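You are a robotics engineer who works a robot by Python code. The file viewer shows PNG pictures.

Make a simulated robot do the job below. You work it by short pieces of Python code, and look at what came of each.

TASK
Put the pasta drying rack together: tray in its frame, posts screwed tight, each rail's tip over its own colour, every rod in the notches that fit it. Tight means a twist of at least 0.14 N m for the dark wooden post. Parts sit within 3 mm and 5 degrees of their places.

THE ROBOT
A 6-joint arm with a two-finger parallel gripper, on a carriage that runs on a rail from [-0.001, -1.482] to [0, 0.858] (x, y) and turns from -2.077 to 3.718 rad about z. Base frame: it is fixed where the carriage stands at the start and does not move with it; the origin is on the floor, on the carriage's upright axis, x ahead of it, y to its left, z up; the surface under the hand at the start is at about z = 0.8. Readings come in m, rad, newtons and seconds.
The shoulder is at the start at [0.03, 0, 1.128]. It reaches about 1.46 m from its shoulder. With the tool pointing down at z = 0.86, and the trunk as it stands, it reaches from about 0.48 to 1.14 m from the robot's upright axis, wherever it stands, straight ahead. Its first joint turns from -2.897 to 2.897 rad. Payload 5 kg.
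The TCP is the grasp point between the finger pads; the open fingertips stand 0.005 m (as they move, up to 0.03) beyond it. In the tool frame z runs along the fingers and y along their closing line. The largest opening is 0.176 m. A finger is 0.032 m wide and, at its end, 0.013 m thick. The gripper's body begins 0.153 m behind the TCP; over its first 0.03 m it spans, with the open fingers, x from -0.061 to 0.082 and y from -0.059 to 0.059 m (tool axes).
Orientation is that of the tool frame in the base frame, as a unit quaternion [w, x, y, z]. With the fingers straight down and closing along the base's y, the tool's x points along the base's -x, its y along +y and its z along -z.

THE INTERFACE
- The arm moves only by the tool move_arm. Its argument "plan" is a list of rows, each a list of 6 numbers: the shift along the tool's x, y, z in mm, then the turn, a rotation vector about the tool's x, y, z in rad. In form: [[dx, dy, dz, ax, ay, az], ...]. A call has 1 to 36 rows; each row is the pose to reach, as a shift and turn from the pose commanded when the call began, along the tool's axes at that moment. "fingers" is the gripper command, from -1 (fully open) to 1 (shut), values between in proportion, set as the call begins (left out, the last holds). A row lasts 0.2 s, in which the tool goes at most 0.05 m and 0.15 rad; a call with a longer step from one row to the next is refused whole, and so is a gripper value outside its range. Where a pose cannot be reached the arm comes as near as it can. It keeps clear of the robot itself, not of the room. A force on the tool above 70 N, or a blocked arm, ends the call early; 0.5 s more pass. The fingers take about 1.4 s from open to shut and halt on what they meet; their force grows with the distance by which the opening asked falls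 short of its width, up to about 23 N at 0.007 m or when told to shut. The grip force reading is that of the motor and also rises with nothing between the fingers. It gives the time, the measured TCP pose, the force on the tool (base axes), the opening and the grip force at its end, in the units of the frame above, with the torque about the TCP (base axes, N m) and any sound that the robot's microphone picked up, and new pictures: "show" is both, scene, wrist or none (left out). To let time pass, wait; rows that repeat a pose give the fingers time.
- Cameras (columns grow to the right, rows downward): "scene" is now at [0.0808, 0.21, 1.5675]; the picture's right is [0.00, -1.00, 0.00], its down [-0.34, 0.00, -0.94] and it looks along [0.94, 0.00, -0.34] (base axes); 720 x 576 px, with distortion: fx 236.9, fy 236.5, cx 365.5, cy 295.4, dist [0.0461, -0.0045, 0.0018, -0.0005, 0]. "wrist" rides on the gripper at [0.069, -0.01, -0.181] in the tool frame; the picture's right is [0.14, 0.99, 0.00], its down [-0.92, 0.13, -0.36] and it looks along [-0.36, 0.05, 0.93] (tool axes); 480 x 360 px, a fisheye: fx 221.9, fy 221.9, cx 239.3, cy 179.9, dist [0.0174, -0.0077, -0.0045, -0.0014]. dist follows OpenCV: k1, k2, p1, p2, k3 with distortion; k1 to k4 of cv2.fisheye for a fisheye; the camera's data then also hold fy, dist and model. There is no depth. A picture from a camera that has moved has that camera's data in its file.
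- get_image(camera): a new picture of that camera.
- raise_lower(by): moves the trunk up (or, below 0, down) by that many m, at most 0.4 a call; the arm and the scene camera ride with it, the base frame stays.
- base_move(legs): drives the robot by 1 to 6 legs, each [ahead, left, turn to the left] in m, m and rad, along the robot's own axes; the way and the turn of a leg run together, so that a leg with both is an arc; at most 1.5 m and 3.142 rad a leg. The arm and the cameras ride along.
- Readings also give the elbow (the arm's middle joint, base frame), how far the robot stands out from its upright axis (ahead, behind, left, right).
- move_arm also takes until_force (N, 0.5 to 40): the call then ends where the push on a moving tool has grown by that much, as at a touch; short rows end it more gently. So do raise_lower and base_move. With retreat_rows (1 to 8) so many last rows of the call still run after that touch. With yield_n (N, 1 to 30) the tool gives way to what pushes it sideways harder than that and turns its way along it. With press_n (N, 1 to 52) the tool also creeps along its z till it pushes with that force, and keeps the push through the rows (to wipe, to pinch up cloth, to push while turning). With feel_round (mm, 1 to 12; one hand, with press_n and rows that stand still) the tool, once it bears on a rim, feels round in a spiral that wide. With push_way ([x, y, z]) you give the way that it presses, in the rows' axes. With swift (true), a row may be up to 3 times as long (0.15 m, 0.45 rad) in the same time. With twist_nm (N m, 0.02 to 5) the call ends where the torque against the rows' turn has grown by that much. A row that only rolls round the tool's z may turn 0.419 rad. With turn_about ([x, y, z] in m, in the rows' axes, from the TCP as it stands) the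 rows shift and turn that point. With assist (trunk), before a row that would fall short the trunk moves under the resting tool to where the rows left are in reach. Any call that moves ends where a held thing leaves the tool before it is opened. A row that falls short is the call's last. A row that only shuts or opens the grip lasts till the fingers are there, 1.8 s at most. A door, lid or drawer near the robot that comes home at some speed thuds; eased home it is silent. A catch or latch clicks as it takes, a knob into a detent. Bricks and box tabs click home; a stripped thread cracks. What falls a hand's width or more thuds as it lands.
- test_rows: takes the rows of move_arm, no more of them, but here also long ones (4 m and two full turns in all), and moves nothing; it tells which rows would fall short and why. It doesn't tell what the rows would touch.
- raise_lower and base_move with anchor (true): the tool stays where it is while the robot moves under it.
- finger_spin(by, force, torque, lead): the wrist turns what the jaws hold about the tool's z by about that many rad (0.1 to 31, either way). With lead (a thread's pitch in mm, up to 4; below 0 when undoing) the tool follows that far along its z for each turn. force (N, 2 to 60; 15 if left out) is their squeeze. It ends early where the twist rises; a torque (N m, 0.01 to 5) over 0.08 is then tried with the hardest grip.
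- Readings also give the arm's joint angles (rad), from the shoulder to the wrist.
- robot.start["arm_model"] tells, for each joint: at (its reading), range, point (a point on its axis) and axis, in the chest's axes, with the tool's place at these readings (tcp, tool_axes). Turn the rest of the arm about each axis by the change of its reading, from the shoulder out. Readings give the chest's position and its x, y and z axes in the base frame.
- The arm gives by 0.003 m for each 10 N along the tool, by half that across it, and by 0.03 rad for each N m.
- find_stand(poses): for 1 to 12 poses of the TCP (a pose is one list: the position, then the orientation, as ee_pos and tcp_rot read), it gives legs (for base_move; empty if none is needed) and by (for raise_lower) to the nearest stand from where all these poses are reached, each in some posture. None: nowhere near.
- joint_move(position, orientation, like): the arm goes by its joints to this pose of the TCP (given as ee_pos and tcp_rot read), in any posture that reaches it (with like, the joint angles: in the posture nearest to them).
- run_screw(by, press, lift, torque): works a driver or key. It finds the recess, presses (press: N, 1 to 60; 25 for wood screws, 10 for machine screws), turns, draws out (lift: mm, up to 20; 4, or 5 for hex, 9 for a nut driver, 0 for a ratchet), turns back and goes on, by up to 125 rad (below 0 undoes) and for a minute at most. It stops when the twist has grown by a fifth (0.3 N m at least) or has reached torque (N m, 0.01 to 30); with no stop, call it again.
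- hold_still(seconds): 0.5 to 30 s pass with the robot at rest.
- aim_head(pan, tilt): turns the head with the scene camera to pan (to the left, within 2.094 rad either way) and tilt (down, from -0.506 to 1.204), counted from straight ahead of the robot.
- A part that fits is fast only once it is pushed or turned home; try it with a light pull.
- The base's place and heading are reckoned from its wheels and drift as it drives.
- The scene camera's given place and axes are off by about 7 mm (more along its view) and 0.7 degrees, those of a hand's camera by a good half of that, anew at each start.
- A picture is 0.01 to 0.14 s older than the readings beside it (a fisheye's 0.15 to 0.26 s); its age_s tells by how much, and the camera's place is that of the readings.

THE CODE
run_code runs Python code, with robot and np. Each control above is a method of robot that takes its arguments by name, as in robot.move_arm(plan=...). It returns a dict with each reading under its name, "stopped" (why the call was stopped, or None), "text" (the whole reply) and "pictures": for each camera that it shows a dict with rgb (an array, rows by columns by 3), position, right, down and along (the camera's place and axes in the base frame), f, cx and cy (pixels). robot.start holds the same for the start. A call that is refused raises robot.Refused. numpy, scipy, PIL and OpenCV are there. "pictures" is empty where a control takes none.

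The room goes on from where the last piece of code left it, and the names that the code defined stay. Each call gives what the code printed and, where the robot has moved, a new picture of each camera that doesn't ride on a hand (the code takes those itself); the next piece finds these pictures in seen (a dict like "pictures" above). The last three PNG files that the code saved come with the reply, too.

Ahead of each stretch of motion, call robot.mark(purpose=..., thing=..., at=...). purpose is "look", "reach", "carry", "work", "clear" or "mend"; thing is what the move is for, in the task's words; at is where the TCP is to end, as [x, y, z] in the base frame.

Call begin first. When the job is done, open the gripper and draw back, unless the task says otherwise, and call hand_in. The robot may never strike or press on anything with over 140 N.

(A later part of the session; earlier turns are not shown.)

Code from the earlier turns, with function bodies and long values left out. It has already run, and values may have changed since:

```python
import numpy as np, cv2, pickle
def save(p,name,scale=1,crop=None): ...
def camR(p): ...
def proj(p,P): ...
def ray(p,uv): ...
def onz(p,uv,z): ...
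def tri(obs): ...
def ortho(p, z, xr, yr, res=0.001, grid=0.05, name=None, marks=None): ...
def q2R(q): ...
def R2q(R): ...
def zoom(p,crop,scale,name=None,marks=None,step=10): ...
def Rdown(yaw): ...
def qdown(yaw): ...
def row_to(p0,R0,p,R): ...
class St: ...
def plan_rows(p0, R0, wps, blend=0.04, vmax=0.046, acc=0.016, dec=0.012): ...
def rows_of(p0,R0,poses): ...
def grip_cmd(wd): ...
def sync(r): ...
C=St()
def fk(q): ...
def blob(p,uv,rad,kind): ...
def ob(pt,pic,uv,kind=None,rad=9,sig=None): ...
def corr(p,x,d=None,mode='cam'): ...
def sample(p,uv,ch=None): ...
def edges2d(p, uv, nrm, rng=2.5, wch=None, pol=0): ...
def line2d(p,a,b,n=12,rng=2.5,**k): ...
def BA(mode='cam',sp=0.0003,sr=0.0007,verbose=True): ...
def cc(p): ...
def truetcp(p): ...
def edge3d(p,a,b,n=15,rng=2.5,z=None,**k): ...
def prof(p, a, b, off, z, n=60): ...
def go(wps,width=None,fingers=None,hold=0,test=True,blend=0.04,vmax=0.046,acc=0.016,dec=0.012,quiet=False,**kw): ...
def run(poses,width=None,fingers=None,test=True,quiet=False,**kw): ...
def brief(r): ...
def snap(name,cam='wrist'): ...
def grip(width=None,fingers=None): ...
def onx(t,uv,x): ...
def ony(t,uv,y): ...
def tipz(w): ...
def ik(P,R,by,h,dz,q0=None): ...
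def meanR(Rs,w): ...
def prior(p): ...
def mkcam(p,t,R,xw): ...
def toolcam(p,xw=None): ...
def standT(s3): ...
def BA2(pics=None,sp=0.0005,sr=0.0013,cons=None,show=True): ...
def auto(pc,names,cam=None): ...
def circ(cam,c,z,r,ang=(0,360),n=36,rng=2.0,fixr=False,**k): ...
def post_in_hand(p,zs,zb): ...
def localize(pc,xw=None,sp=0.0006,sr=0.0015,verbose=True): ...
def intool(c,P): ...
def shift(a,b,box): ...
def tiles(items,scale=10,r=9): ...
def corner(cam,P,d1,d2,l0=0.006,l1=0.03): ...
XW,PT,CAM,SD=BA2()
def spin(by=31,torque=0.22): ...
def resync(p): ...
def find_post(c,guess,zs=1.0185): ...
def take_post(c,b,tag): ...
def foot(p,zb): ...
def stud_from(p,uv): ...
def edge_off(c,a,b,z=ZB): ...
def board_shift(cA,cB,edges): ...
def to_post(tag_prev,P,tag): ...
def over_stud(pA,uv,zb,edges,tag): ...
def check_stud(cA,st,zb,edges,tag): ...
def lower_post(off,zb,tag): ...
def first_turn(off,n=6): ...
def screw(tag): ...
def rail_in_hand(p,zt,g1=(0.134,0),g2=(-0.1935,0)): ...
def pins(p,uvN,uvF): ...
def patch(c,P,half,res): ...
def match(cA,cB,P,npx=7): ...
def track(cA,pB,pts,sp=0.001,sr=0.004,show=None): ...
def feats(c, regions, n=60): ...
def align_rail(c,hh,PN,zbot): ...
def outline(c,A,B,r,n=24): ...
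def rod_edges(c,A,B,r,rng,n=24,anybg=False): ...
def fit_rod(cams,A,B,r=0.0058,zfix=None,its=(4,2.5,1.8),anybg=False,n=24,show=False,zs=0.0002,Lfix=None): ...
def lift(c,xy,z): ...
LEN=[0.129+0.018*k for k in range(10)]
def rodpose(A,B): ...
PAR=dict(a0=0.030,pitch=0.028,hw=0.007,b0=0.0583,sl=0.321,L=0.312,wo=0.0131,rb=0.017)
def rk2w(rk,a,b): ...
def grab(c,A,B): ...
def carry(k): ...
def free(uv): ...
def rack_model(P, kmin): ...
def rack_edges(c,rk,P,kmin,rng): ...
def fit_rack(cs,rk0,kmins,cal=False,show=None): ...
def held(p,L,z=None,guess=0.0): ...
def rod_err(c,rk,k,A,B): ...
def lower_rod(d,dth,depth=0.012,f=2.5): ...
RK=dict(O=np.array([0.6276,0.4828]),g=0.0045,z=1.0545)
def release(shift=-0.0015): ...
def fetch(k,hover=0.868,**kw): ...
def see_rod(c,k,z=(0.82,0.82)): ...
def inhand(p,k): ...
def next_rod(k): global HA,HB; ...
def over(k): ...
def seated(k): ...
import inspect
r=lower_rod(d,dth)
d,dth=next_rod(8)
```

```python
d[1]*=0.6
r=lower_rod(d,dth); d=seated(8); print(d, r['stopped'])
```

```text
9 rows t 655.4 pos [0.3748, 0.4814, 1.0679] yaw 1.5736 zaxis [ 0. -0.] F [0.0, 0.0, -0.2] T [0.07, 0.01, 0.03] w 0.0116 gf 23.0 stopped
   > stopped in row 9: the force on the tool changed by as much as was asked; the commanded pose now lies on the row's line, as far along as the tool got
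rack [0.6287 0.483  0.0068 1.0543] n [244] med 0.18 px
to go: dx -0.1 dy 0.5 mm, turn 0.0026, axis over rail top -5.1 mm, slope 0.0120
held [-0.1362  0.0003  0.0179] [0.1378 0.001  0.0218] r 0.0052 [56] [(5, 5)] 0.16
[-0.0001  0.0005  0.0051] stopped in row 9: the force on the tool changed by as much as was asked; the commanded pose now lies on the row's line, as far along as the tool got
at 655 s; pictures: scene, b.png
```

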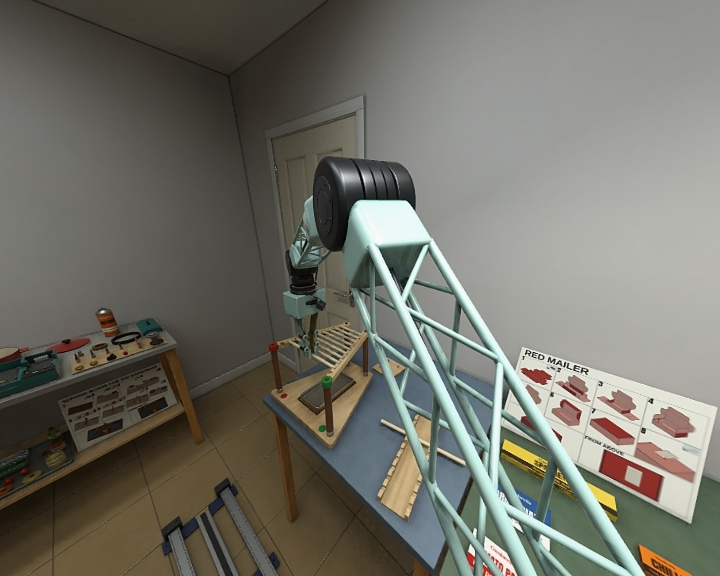

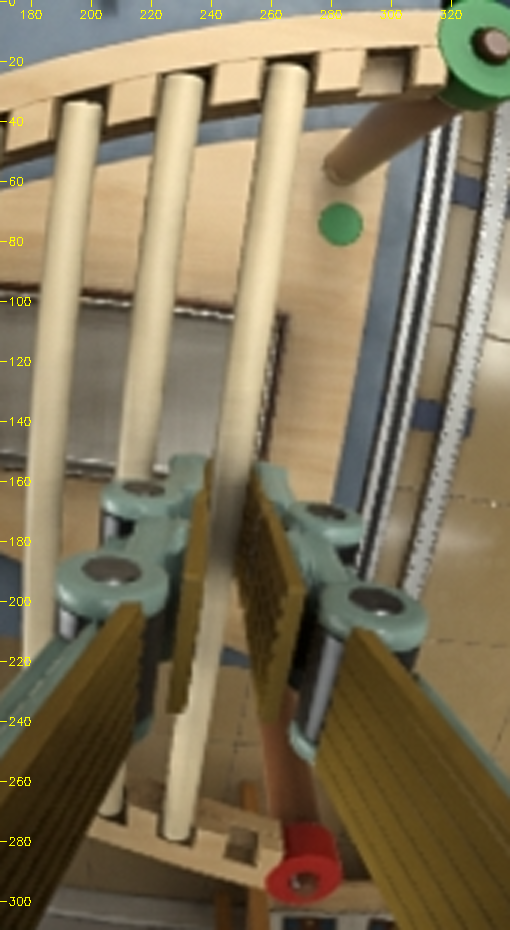

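```python
assert d[2]>0.0022 and r['stopped']
d,dth=next_rod(9); print(d,dth)
```

```text
2 rows t 655.9 pos [0.3736, 0.4814, 1.0687] yaw 1.5765 zaxis [0.0014 0.0014] F [-1.1, 1.2, 2.5] T [0.01, -0.04, 0.04] w 0.0173 gf 0.1 
18 rows t 659.7 pos [0.5036, 0.0766, 0.8675] yaw 1.7209 zaxis [ 0.0015 -0.0013] F [0.2, -0.9, 0.1] T [0.0, -0.05, 0.0] w 0.0177 gf 0.2 
rod [0.4763 0.2211 0.82  ] [ 0.521  -0.0679  0.82  ] L 0.2925 r 0.0057 yaw 0.1536 [70] [(5, 5)] 0.1 moved [-2.9029 -0.8775  0.0203] [-3.1395 -0.1726  0.0067]
4 rows t 660.8 pos [0.4976, 0.0775, 0.8397] yaw 1.7237 zaxis [ 0.003  -0.0026] F [-1.3, -0.1, -0.2] T [0.04, 0.0, 0.0] w 0.0177 gf 0.0 
t 661.6 pos [0.4976, 0.0775, 0.8398] yaw 1.7237 zaxis [ 0.0015 -0.0013] F [0.1, 0.2, 0.0] T [0.0, 0.01, 0.01] w 0.0118 gf 23.0 
   > mean force: [0.25, 0.1, -0.26]
held [-0.1459  0.0007  0.0202] [ 0.1462 -0.      0.0212] r 0.0057 [58] [(5, 5)] 0.09
20 rows t 665.9 pos [0.3448, 0.4814, 1.0887] yaw 1.5821 zaxis [-0.0043  0.0014] F [0.4, 0.0, -0.5] T [0.02, 0.0, 0.0] w 0.0118 gf 22.2 
rack [0.6295 0.4831 0.0049 1.0552] n [232] med 0.18 px
held [-0.1456  0.      0.0199] [0.1464 0.0003 0.0218] r 0.0058 [56] [(5, 4)] 0.16
to go: dx 3.1 dy 1.1 mm, turn -0.0033, axis over rail top 12.9 mm, slope 0.0039
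[ 0.0031  0.0011 -0.0129] -0.0032618130163816423
at 666 s; pictures: scene, a.png
```

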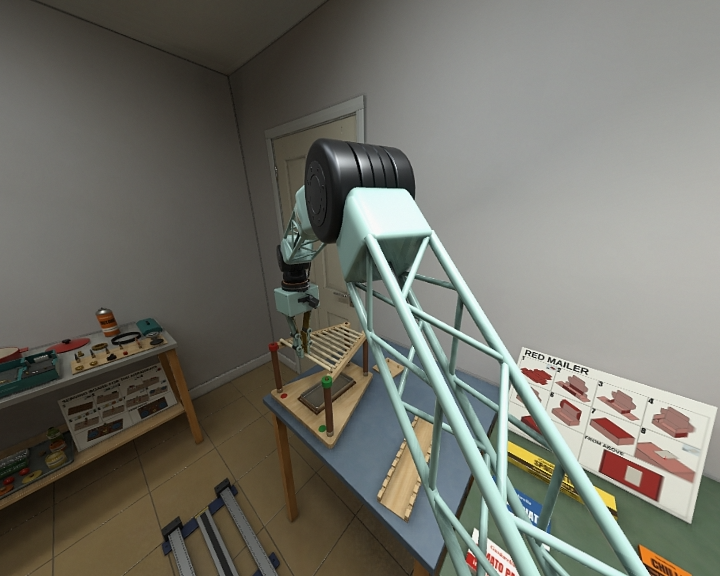

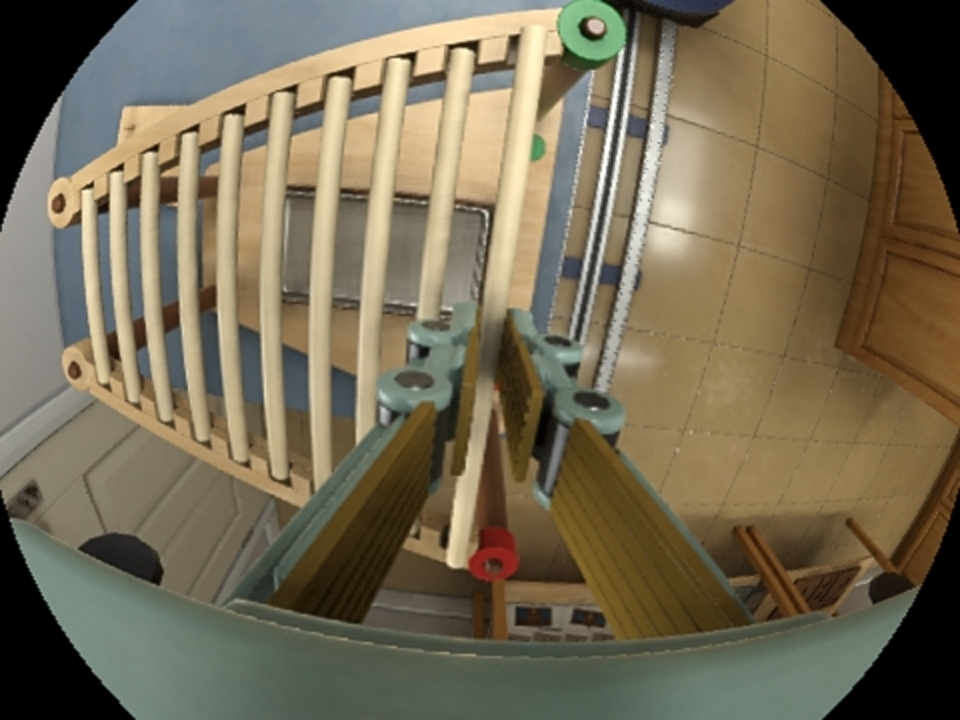

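```python
d[1]*=0.6
r=lower_rod(d,dth); d=seated(9); print(d, r['stopped'])
```

```text
9 rows t 668.0 pos [0.348, 0.4815, 1.0704] yaw 1.5708 zaxis [-0.0042  0.0014] F [-0.2, 0.3, -0.1] T [-0.08, 0.06, 0.0] w 0.0118 gf 22.5 stopped
   > stopped in row 8: the force on the tool changed by as much as was asked; the commanded pose now lies on the row's line, as far along as the tool got
rack [0.629  0.4841 0.0062 1.055 ] n [239] med 0.22 px
to go: dx 0.0 dy 0.7 mm, turn 0.0049, axis over rail top -4.6 mm, slope 0.0040
held [-0.1454  0.0006  0.0199] [0.1467 0.0007 0.0216] r 0.0053 [59] [(5, 5)] 0.14
[0.     0.0007 0.0046] stopped in row 8: the force on the tool changed by as much as was asked; the commanded pose now lies on the row's line, as far along as the tool got
at 668 s; pictures: scene, b.png
```

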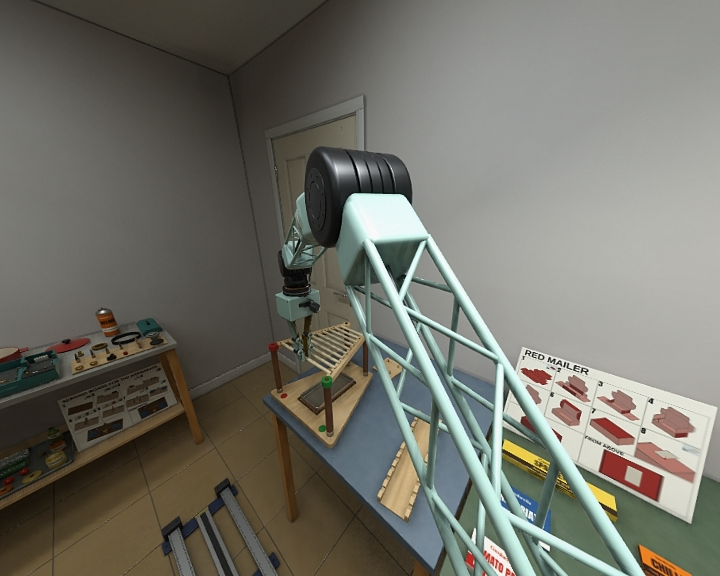

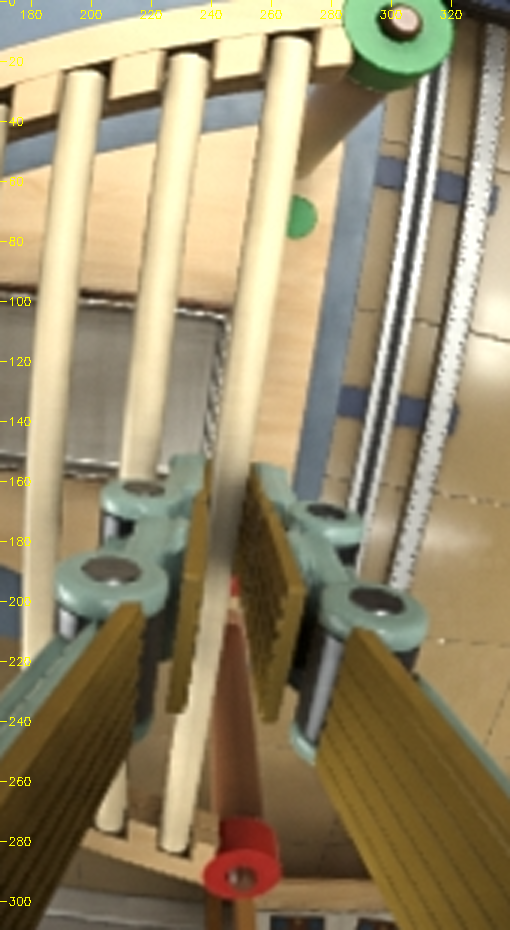

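```python
assert d[2]>0.0022 and r['stopped']
release()
robot.mark(purpose='clear',thing='pasta drying rack',at=[0.40,0.45,1.23])
p0=C.p.copy(); R0=C.R.copy()
go([(np.r_[p0[:2],1.125],R0)])
go([(np.array([0.40,0.45,1.23]),R0)],width=0.176,hold=2)
W=snap('final'); S=snap('finalS','scene')
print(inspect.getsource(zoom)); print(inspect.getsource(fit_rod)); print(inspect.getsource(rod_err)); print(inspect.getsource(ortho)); print(PAR)
zoom(W,(0,0,480,360),3,'a.png',step=40)
zoom(S,(240,290,480,540),4,'b.png',step=20)
```

```text
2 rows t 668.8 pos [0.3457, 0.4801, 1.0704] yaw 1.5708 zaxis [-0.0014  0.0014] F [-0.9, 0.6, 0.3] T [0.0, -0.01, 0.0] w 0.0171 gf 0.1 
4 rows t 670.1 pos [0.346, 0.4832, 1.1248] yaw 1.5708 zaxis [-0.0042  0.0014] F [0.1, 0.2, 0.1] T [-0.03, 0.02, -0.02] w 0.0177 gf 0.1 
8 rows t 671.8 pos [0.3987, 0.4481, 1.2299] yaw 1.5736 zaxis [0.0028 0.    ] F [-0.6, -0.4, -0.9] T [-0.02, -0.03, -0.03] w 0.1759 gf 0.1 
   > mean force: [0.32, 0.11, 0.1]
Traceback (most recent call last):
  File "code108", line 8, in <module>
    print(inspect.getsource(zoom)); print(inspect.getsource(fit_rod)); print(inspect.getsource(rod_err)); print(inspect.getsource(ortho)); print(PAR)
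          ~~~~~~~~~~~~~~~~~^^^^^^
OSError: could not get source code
at 672 s; pictures: scene
```

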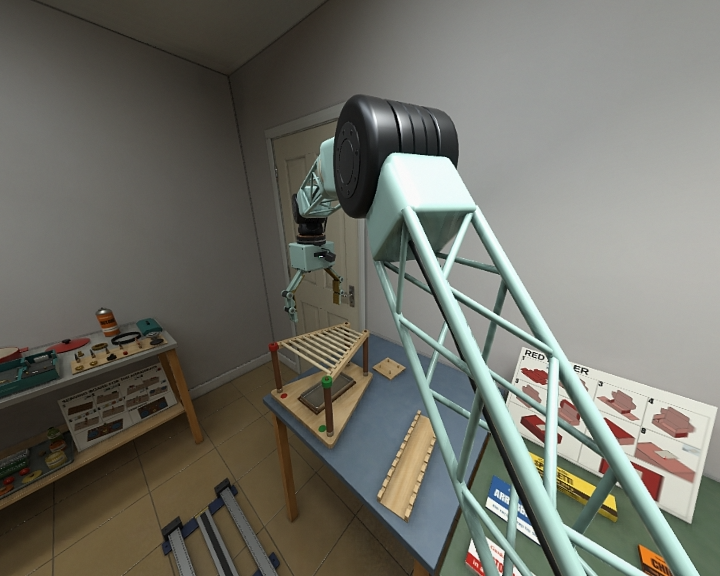

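```python
print(PAR, RK)
zoom(W,(80,20,380,280),4,'a.png',step=40)
zoom(S,(250,305,420,460),6,'b.png',step=20)
```

```text
{'a0': 0.030165160667726957, 'pitch': 0.027982722528015716, 'hw': 0.0076, 'b0': 0.058590616836586396, 'sl': 0.32013663562116157, 'L': 0.312, 'wo': 0.01301161351572596, 'rb': 0.016978330949822793} {'O': array([0.6282, 0.4835]), 'g': 0.006, 'z': 1.0545}
at 672 s; pictures: a.png, b.png
```

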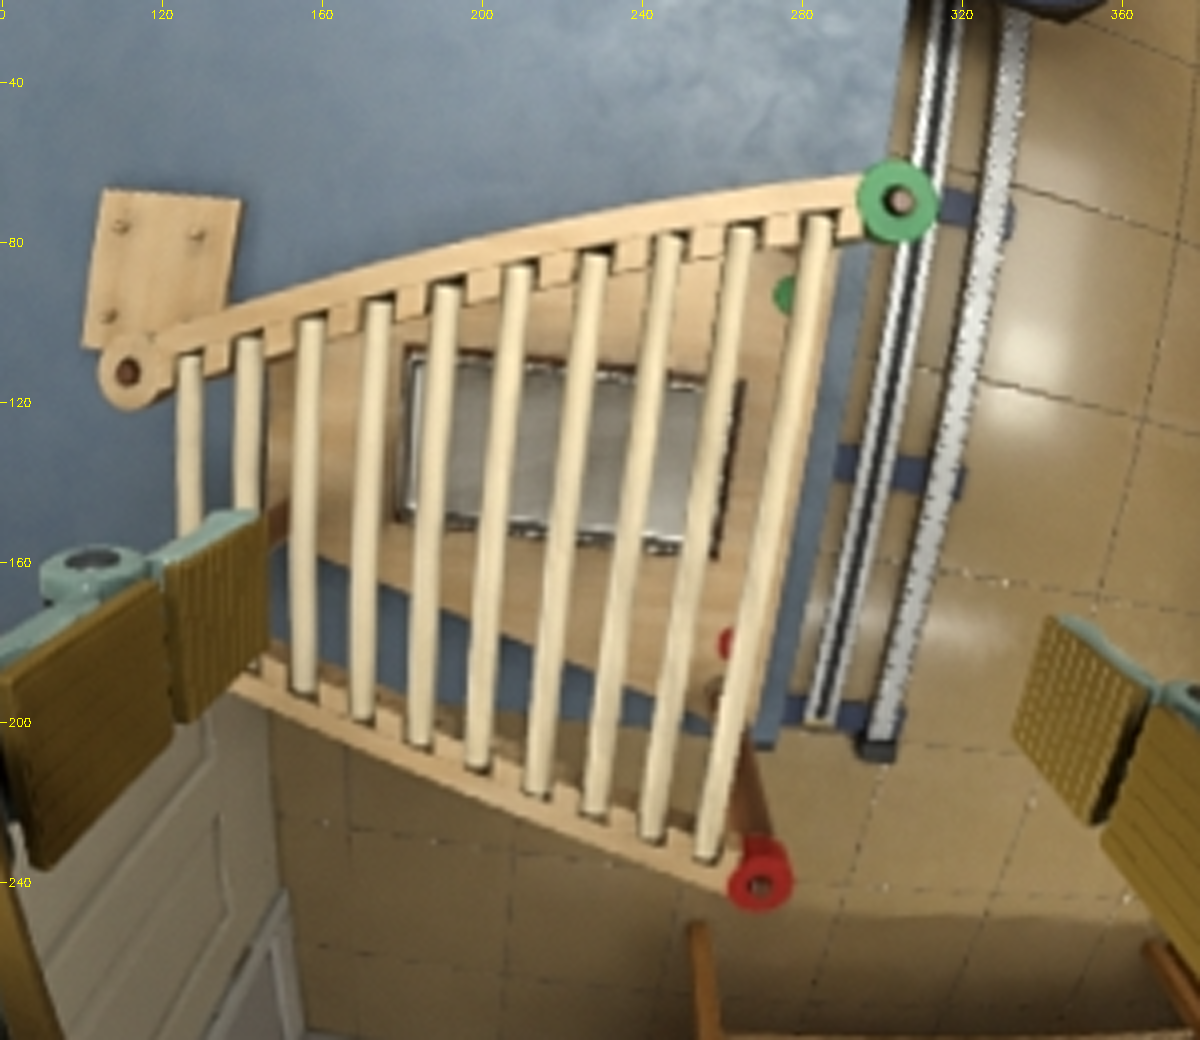

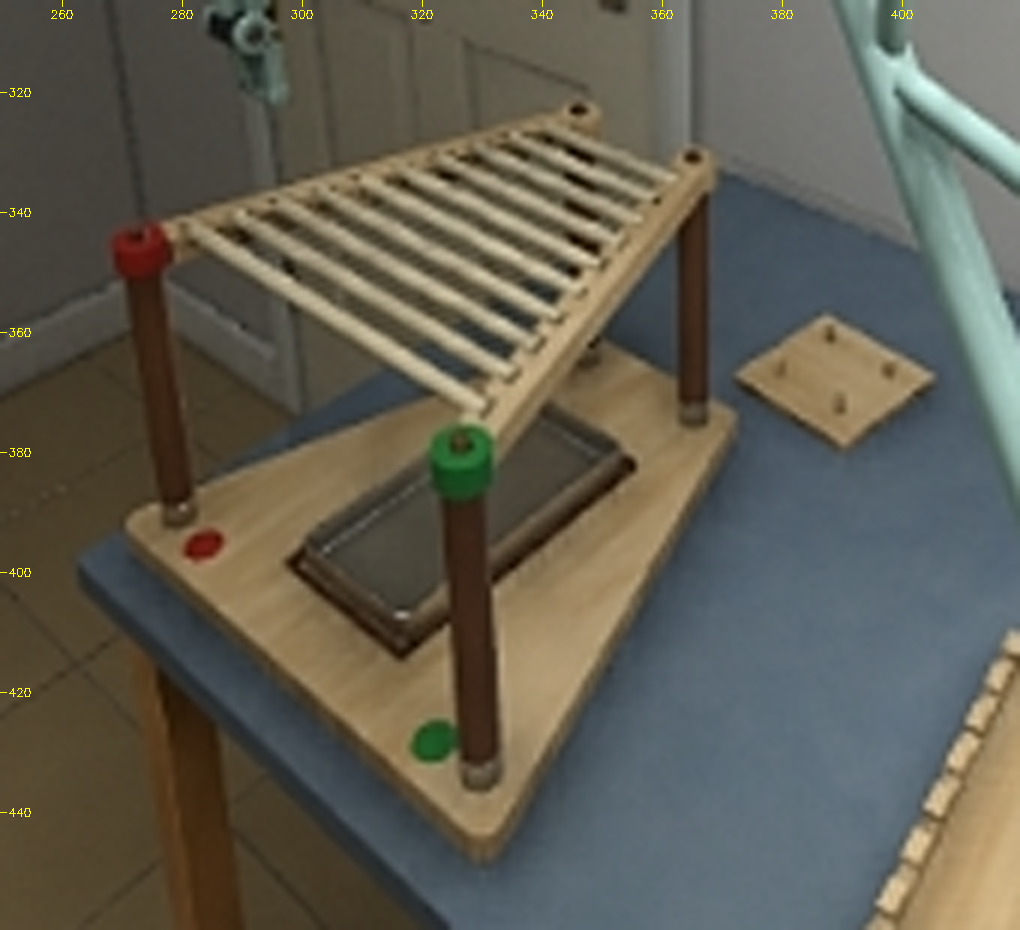

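```python
c=mkcam(W,*prior(W),XW)
rk=fit_rack([c],RK,[0])[0][0]
print(rk)
for k in range(10):
    a=PAR['a0']+PAR['pitch']*k; L=LEN[k]+0.001
    A=np.array(rk2w(rk,a,L/2),float); B=np.array(rk2w(rk,a,-L/2),float)
    A[2]=B[2]=rk['z']-0.004
    try:
        A2,B2,r_,info=fit_rod([c],A,B,r=0.0057,zfix=(A[2],B[2]),its=(2.5,2,1.5),anybg=True,n=30)
        print(k,'dA',np.round((A2-A)*1e3,1),'dB',np.round((B2-B)*1e3,1),'L %.4f (%.4f) r %.4f'%(np.linalg.norm(A2-B2),L,r_),info['n'],info['ends'],info['med'])
    except Exception as e: print(k,repr(e))
try:
    ortho(c,rk['z']-0.002,(0.28,0.68),(0.28,0.69),res=0.0004,grid=0.1,name='a.png')
except Exception as e: print(repr(e))
```

```text
rack [0.6289 0.4825 0.0079 1.054 ] n [194] med 0.17 px
{'O': array([0.6289, 0.4825]), 'g': np.float64(0.007895681097667216), 'z': np.float64(1.0540460539015442)}
0 dA [0.9 0.7 0. ] dB [ 1.3 -0.  -0. ] L 0.1307 (0.1300) r 0.0053 [43] [(0, 5)] 0.08
1 dA [ 0.  1. -0.] dB [ 0.4  0.2 -0. ] L 0.1487 (0.1480) r 0.0054 [35] [(0, 5)] 0.06
2 dA [ 1.  -1.1  0. ] dB [ 0.8  0.2 -0. ] L 0.1647 (0.1660) r 0.0050 [70] [(5, 5)] 0.2
3 dA [ 0.6 -0.5  0. ] dB [-0.2  0.3 -0. ] L 0.1833 (0.1840) r 0.0051 [70] [(5, 5)] 0.2
4 dA [ 0.9 -0.6  0. ] dB [ 0.2  0.9 -0. ] L 0.2005 (0.2020) r 0.0052 [69] [(5, 5)] 0.2
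5 dA [ 1.9 -1.9  0. ] dB [ 0.8 -0.1 -0. ] L 0.2182 (0.2200) r 0.0052 [70] [(5, 5)] 0.18
6 dA [ 1.1 -1.1  0. ] dB [-0.4  1.  -0. ] L 0.2359 (0.2380) r 0.0053 [70] [(5, 5)] 0.23
7 dA [ 1.4 -2.3  0. ] dB [-0.1 -0.5 -0. ] L 0.2542 (0.2560) r 0.0052 [70] [(5, 5)] 0.18
8 dA [ 2.2 -1.6  0. ] dB [-1.2  0.6 -0. ] L 0.2718 (0.2740) r 0.0055 [67] [(5, 5)] 0.17
9 dA [ 1.9 -2.7 -0. ] dB [-5.1  0.4  0. ] L 0.2889 (0.2920) r 0.0067 [63] [(5, 5)] 0.24
at 672 s; pictures: a.png
```

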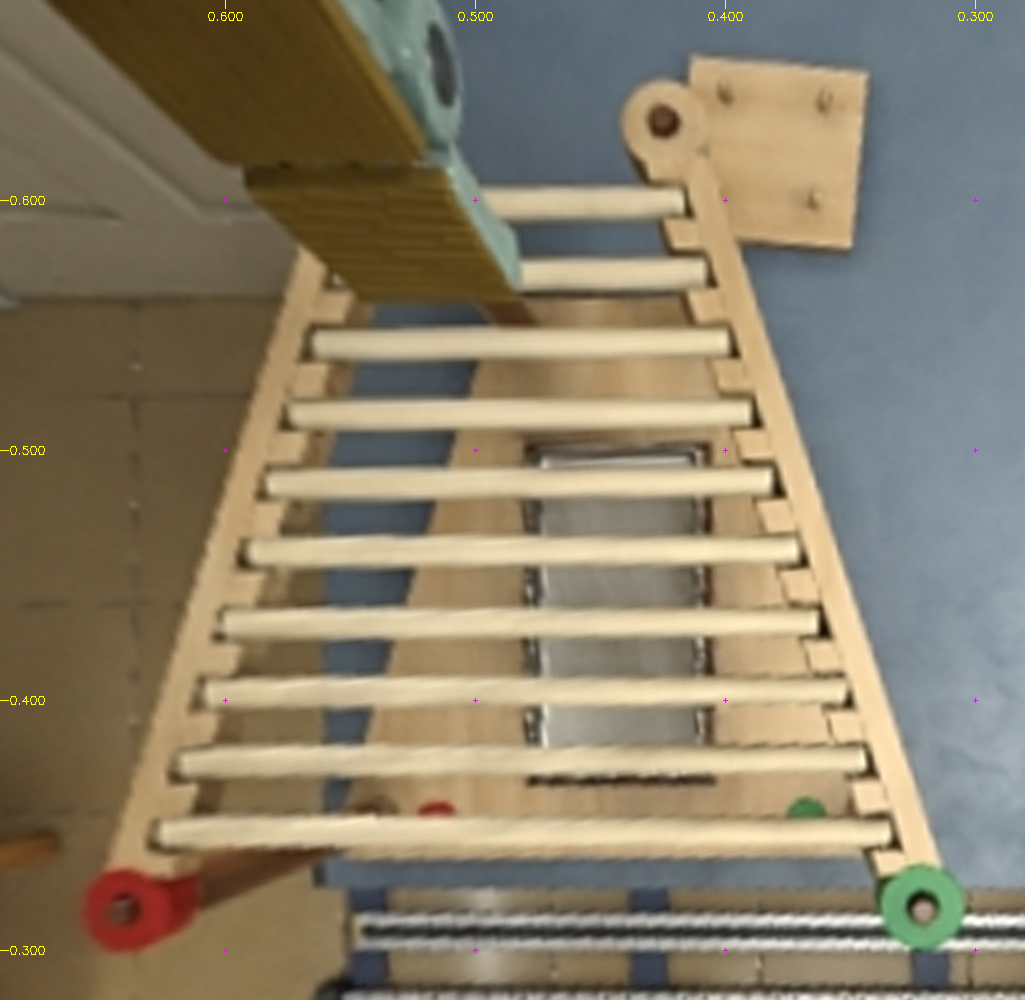

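Request:
hand_in()

```text
Handed in.
```

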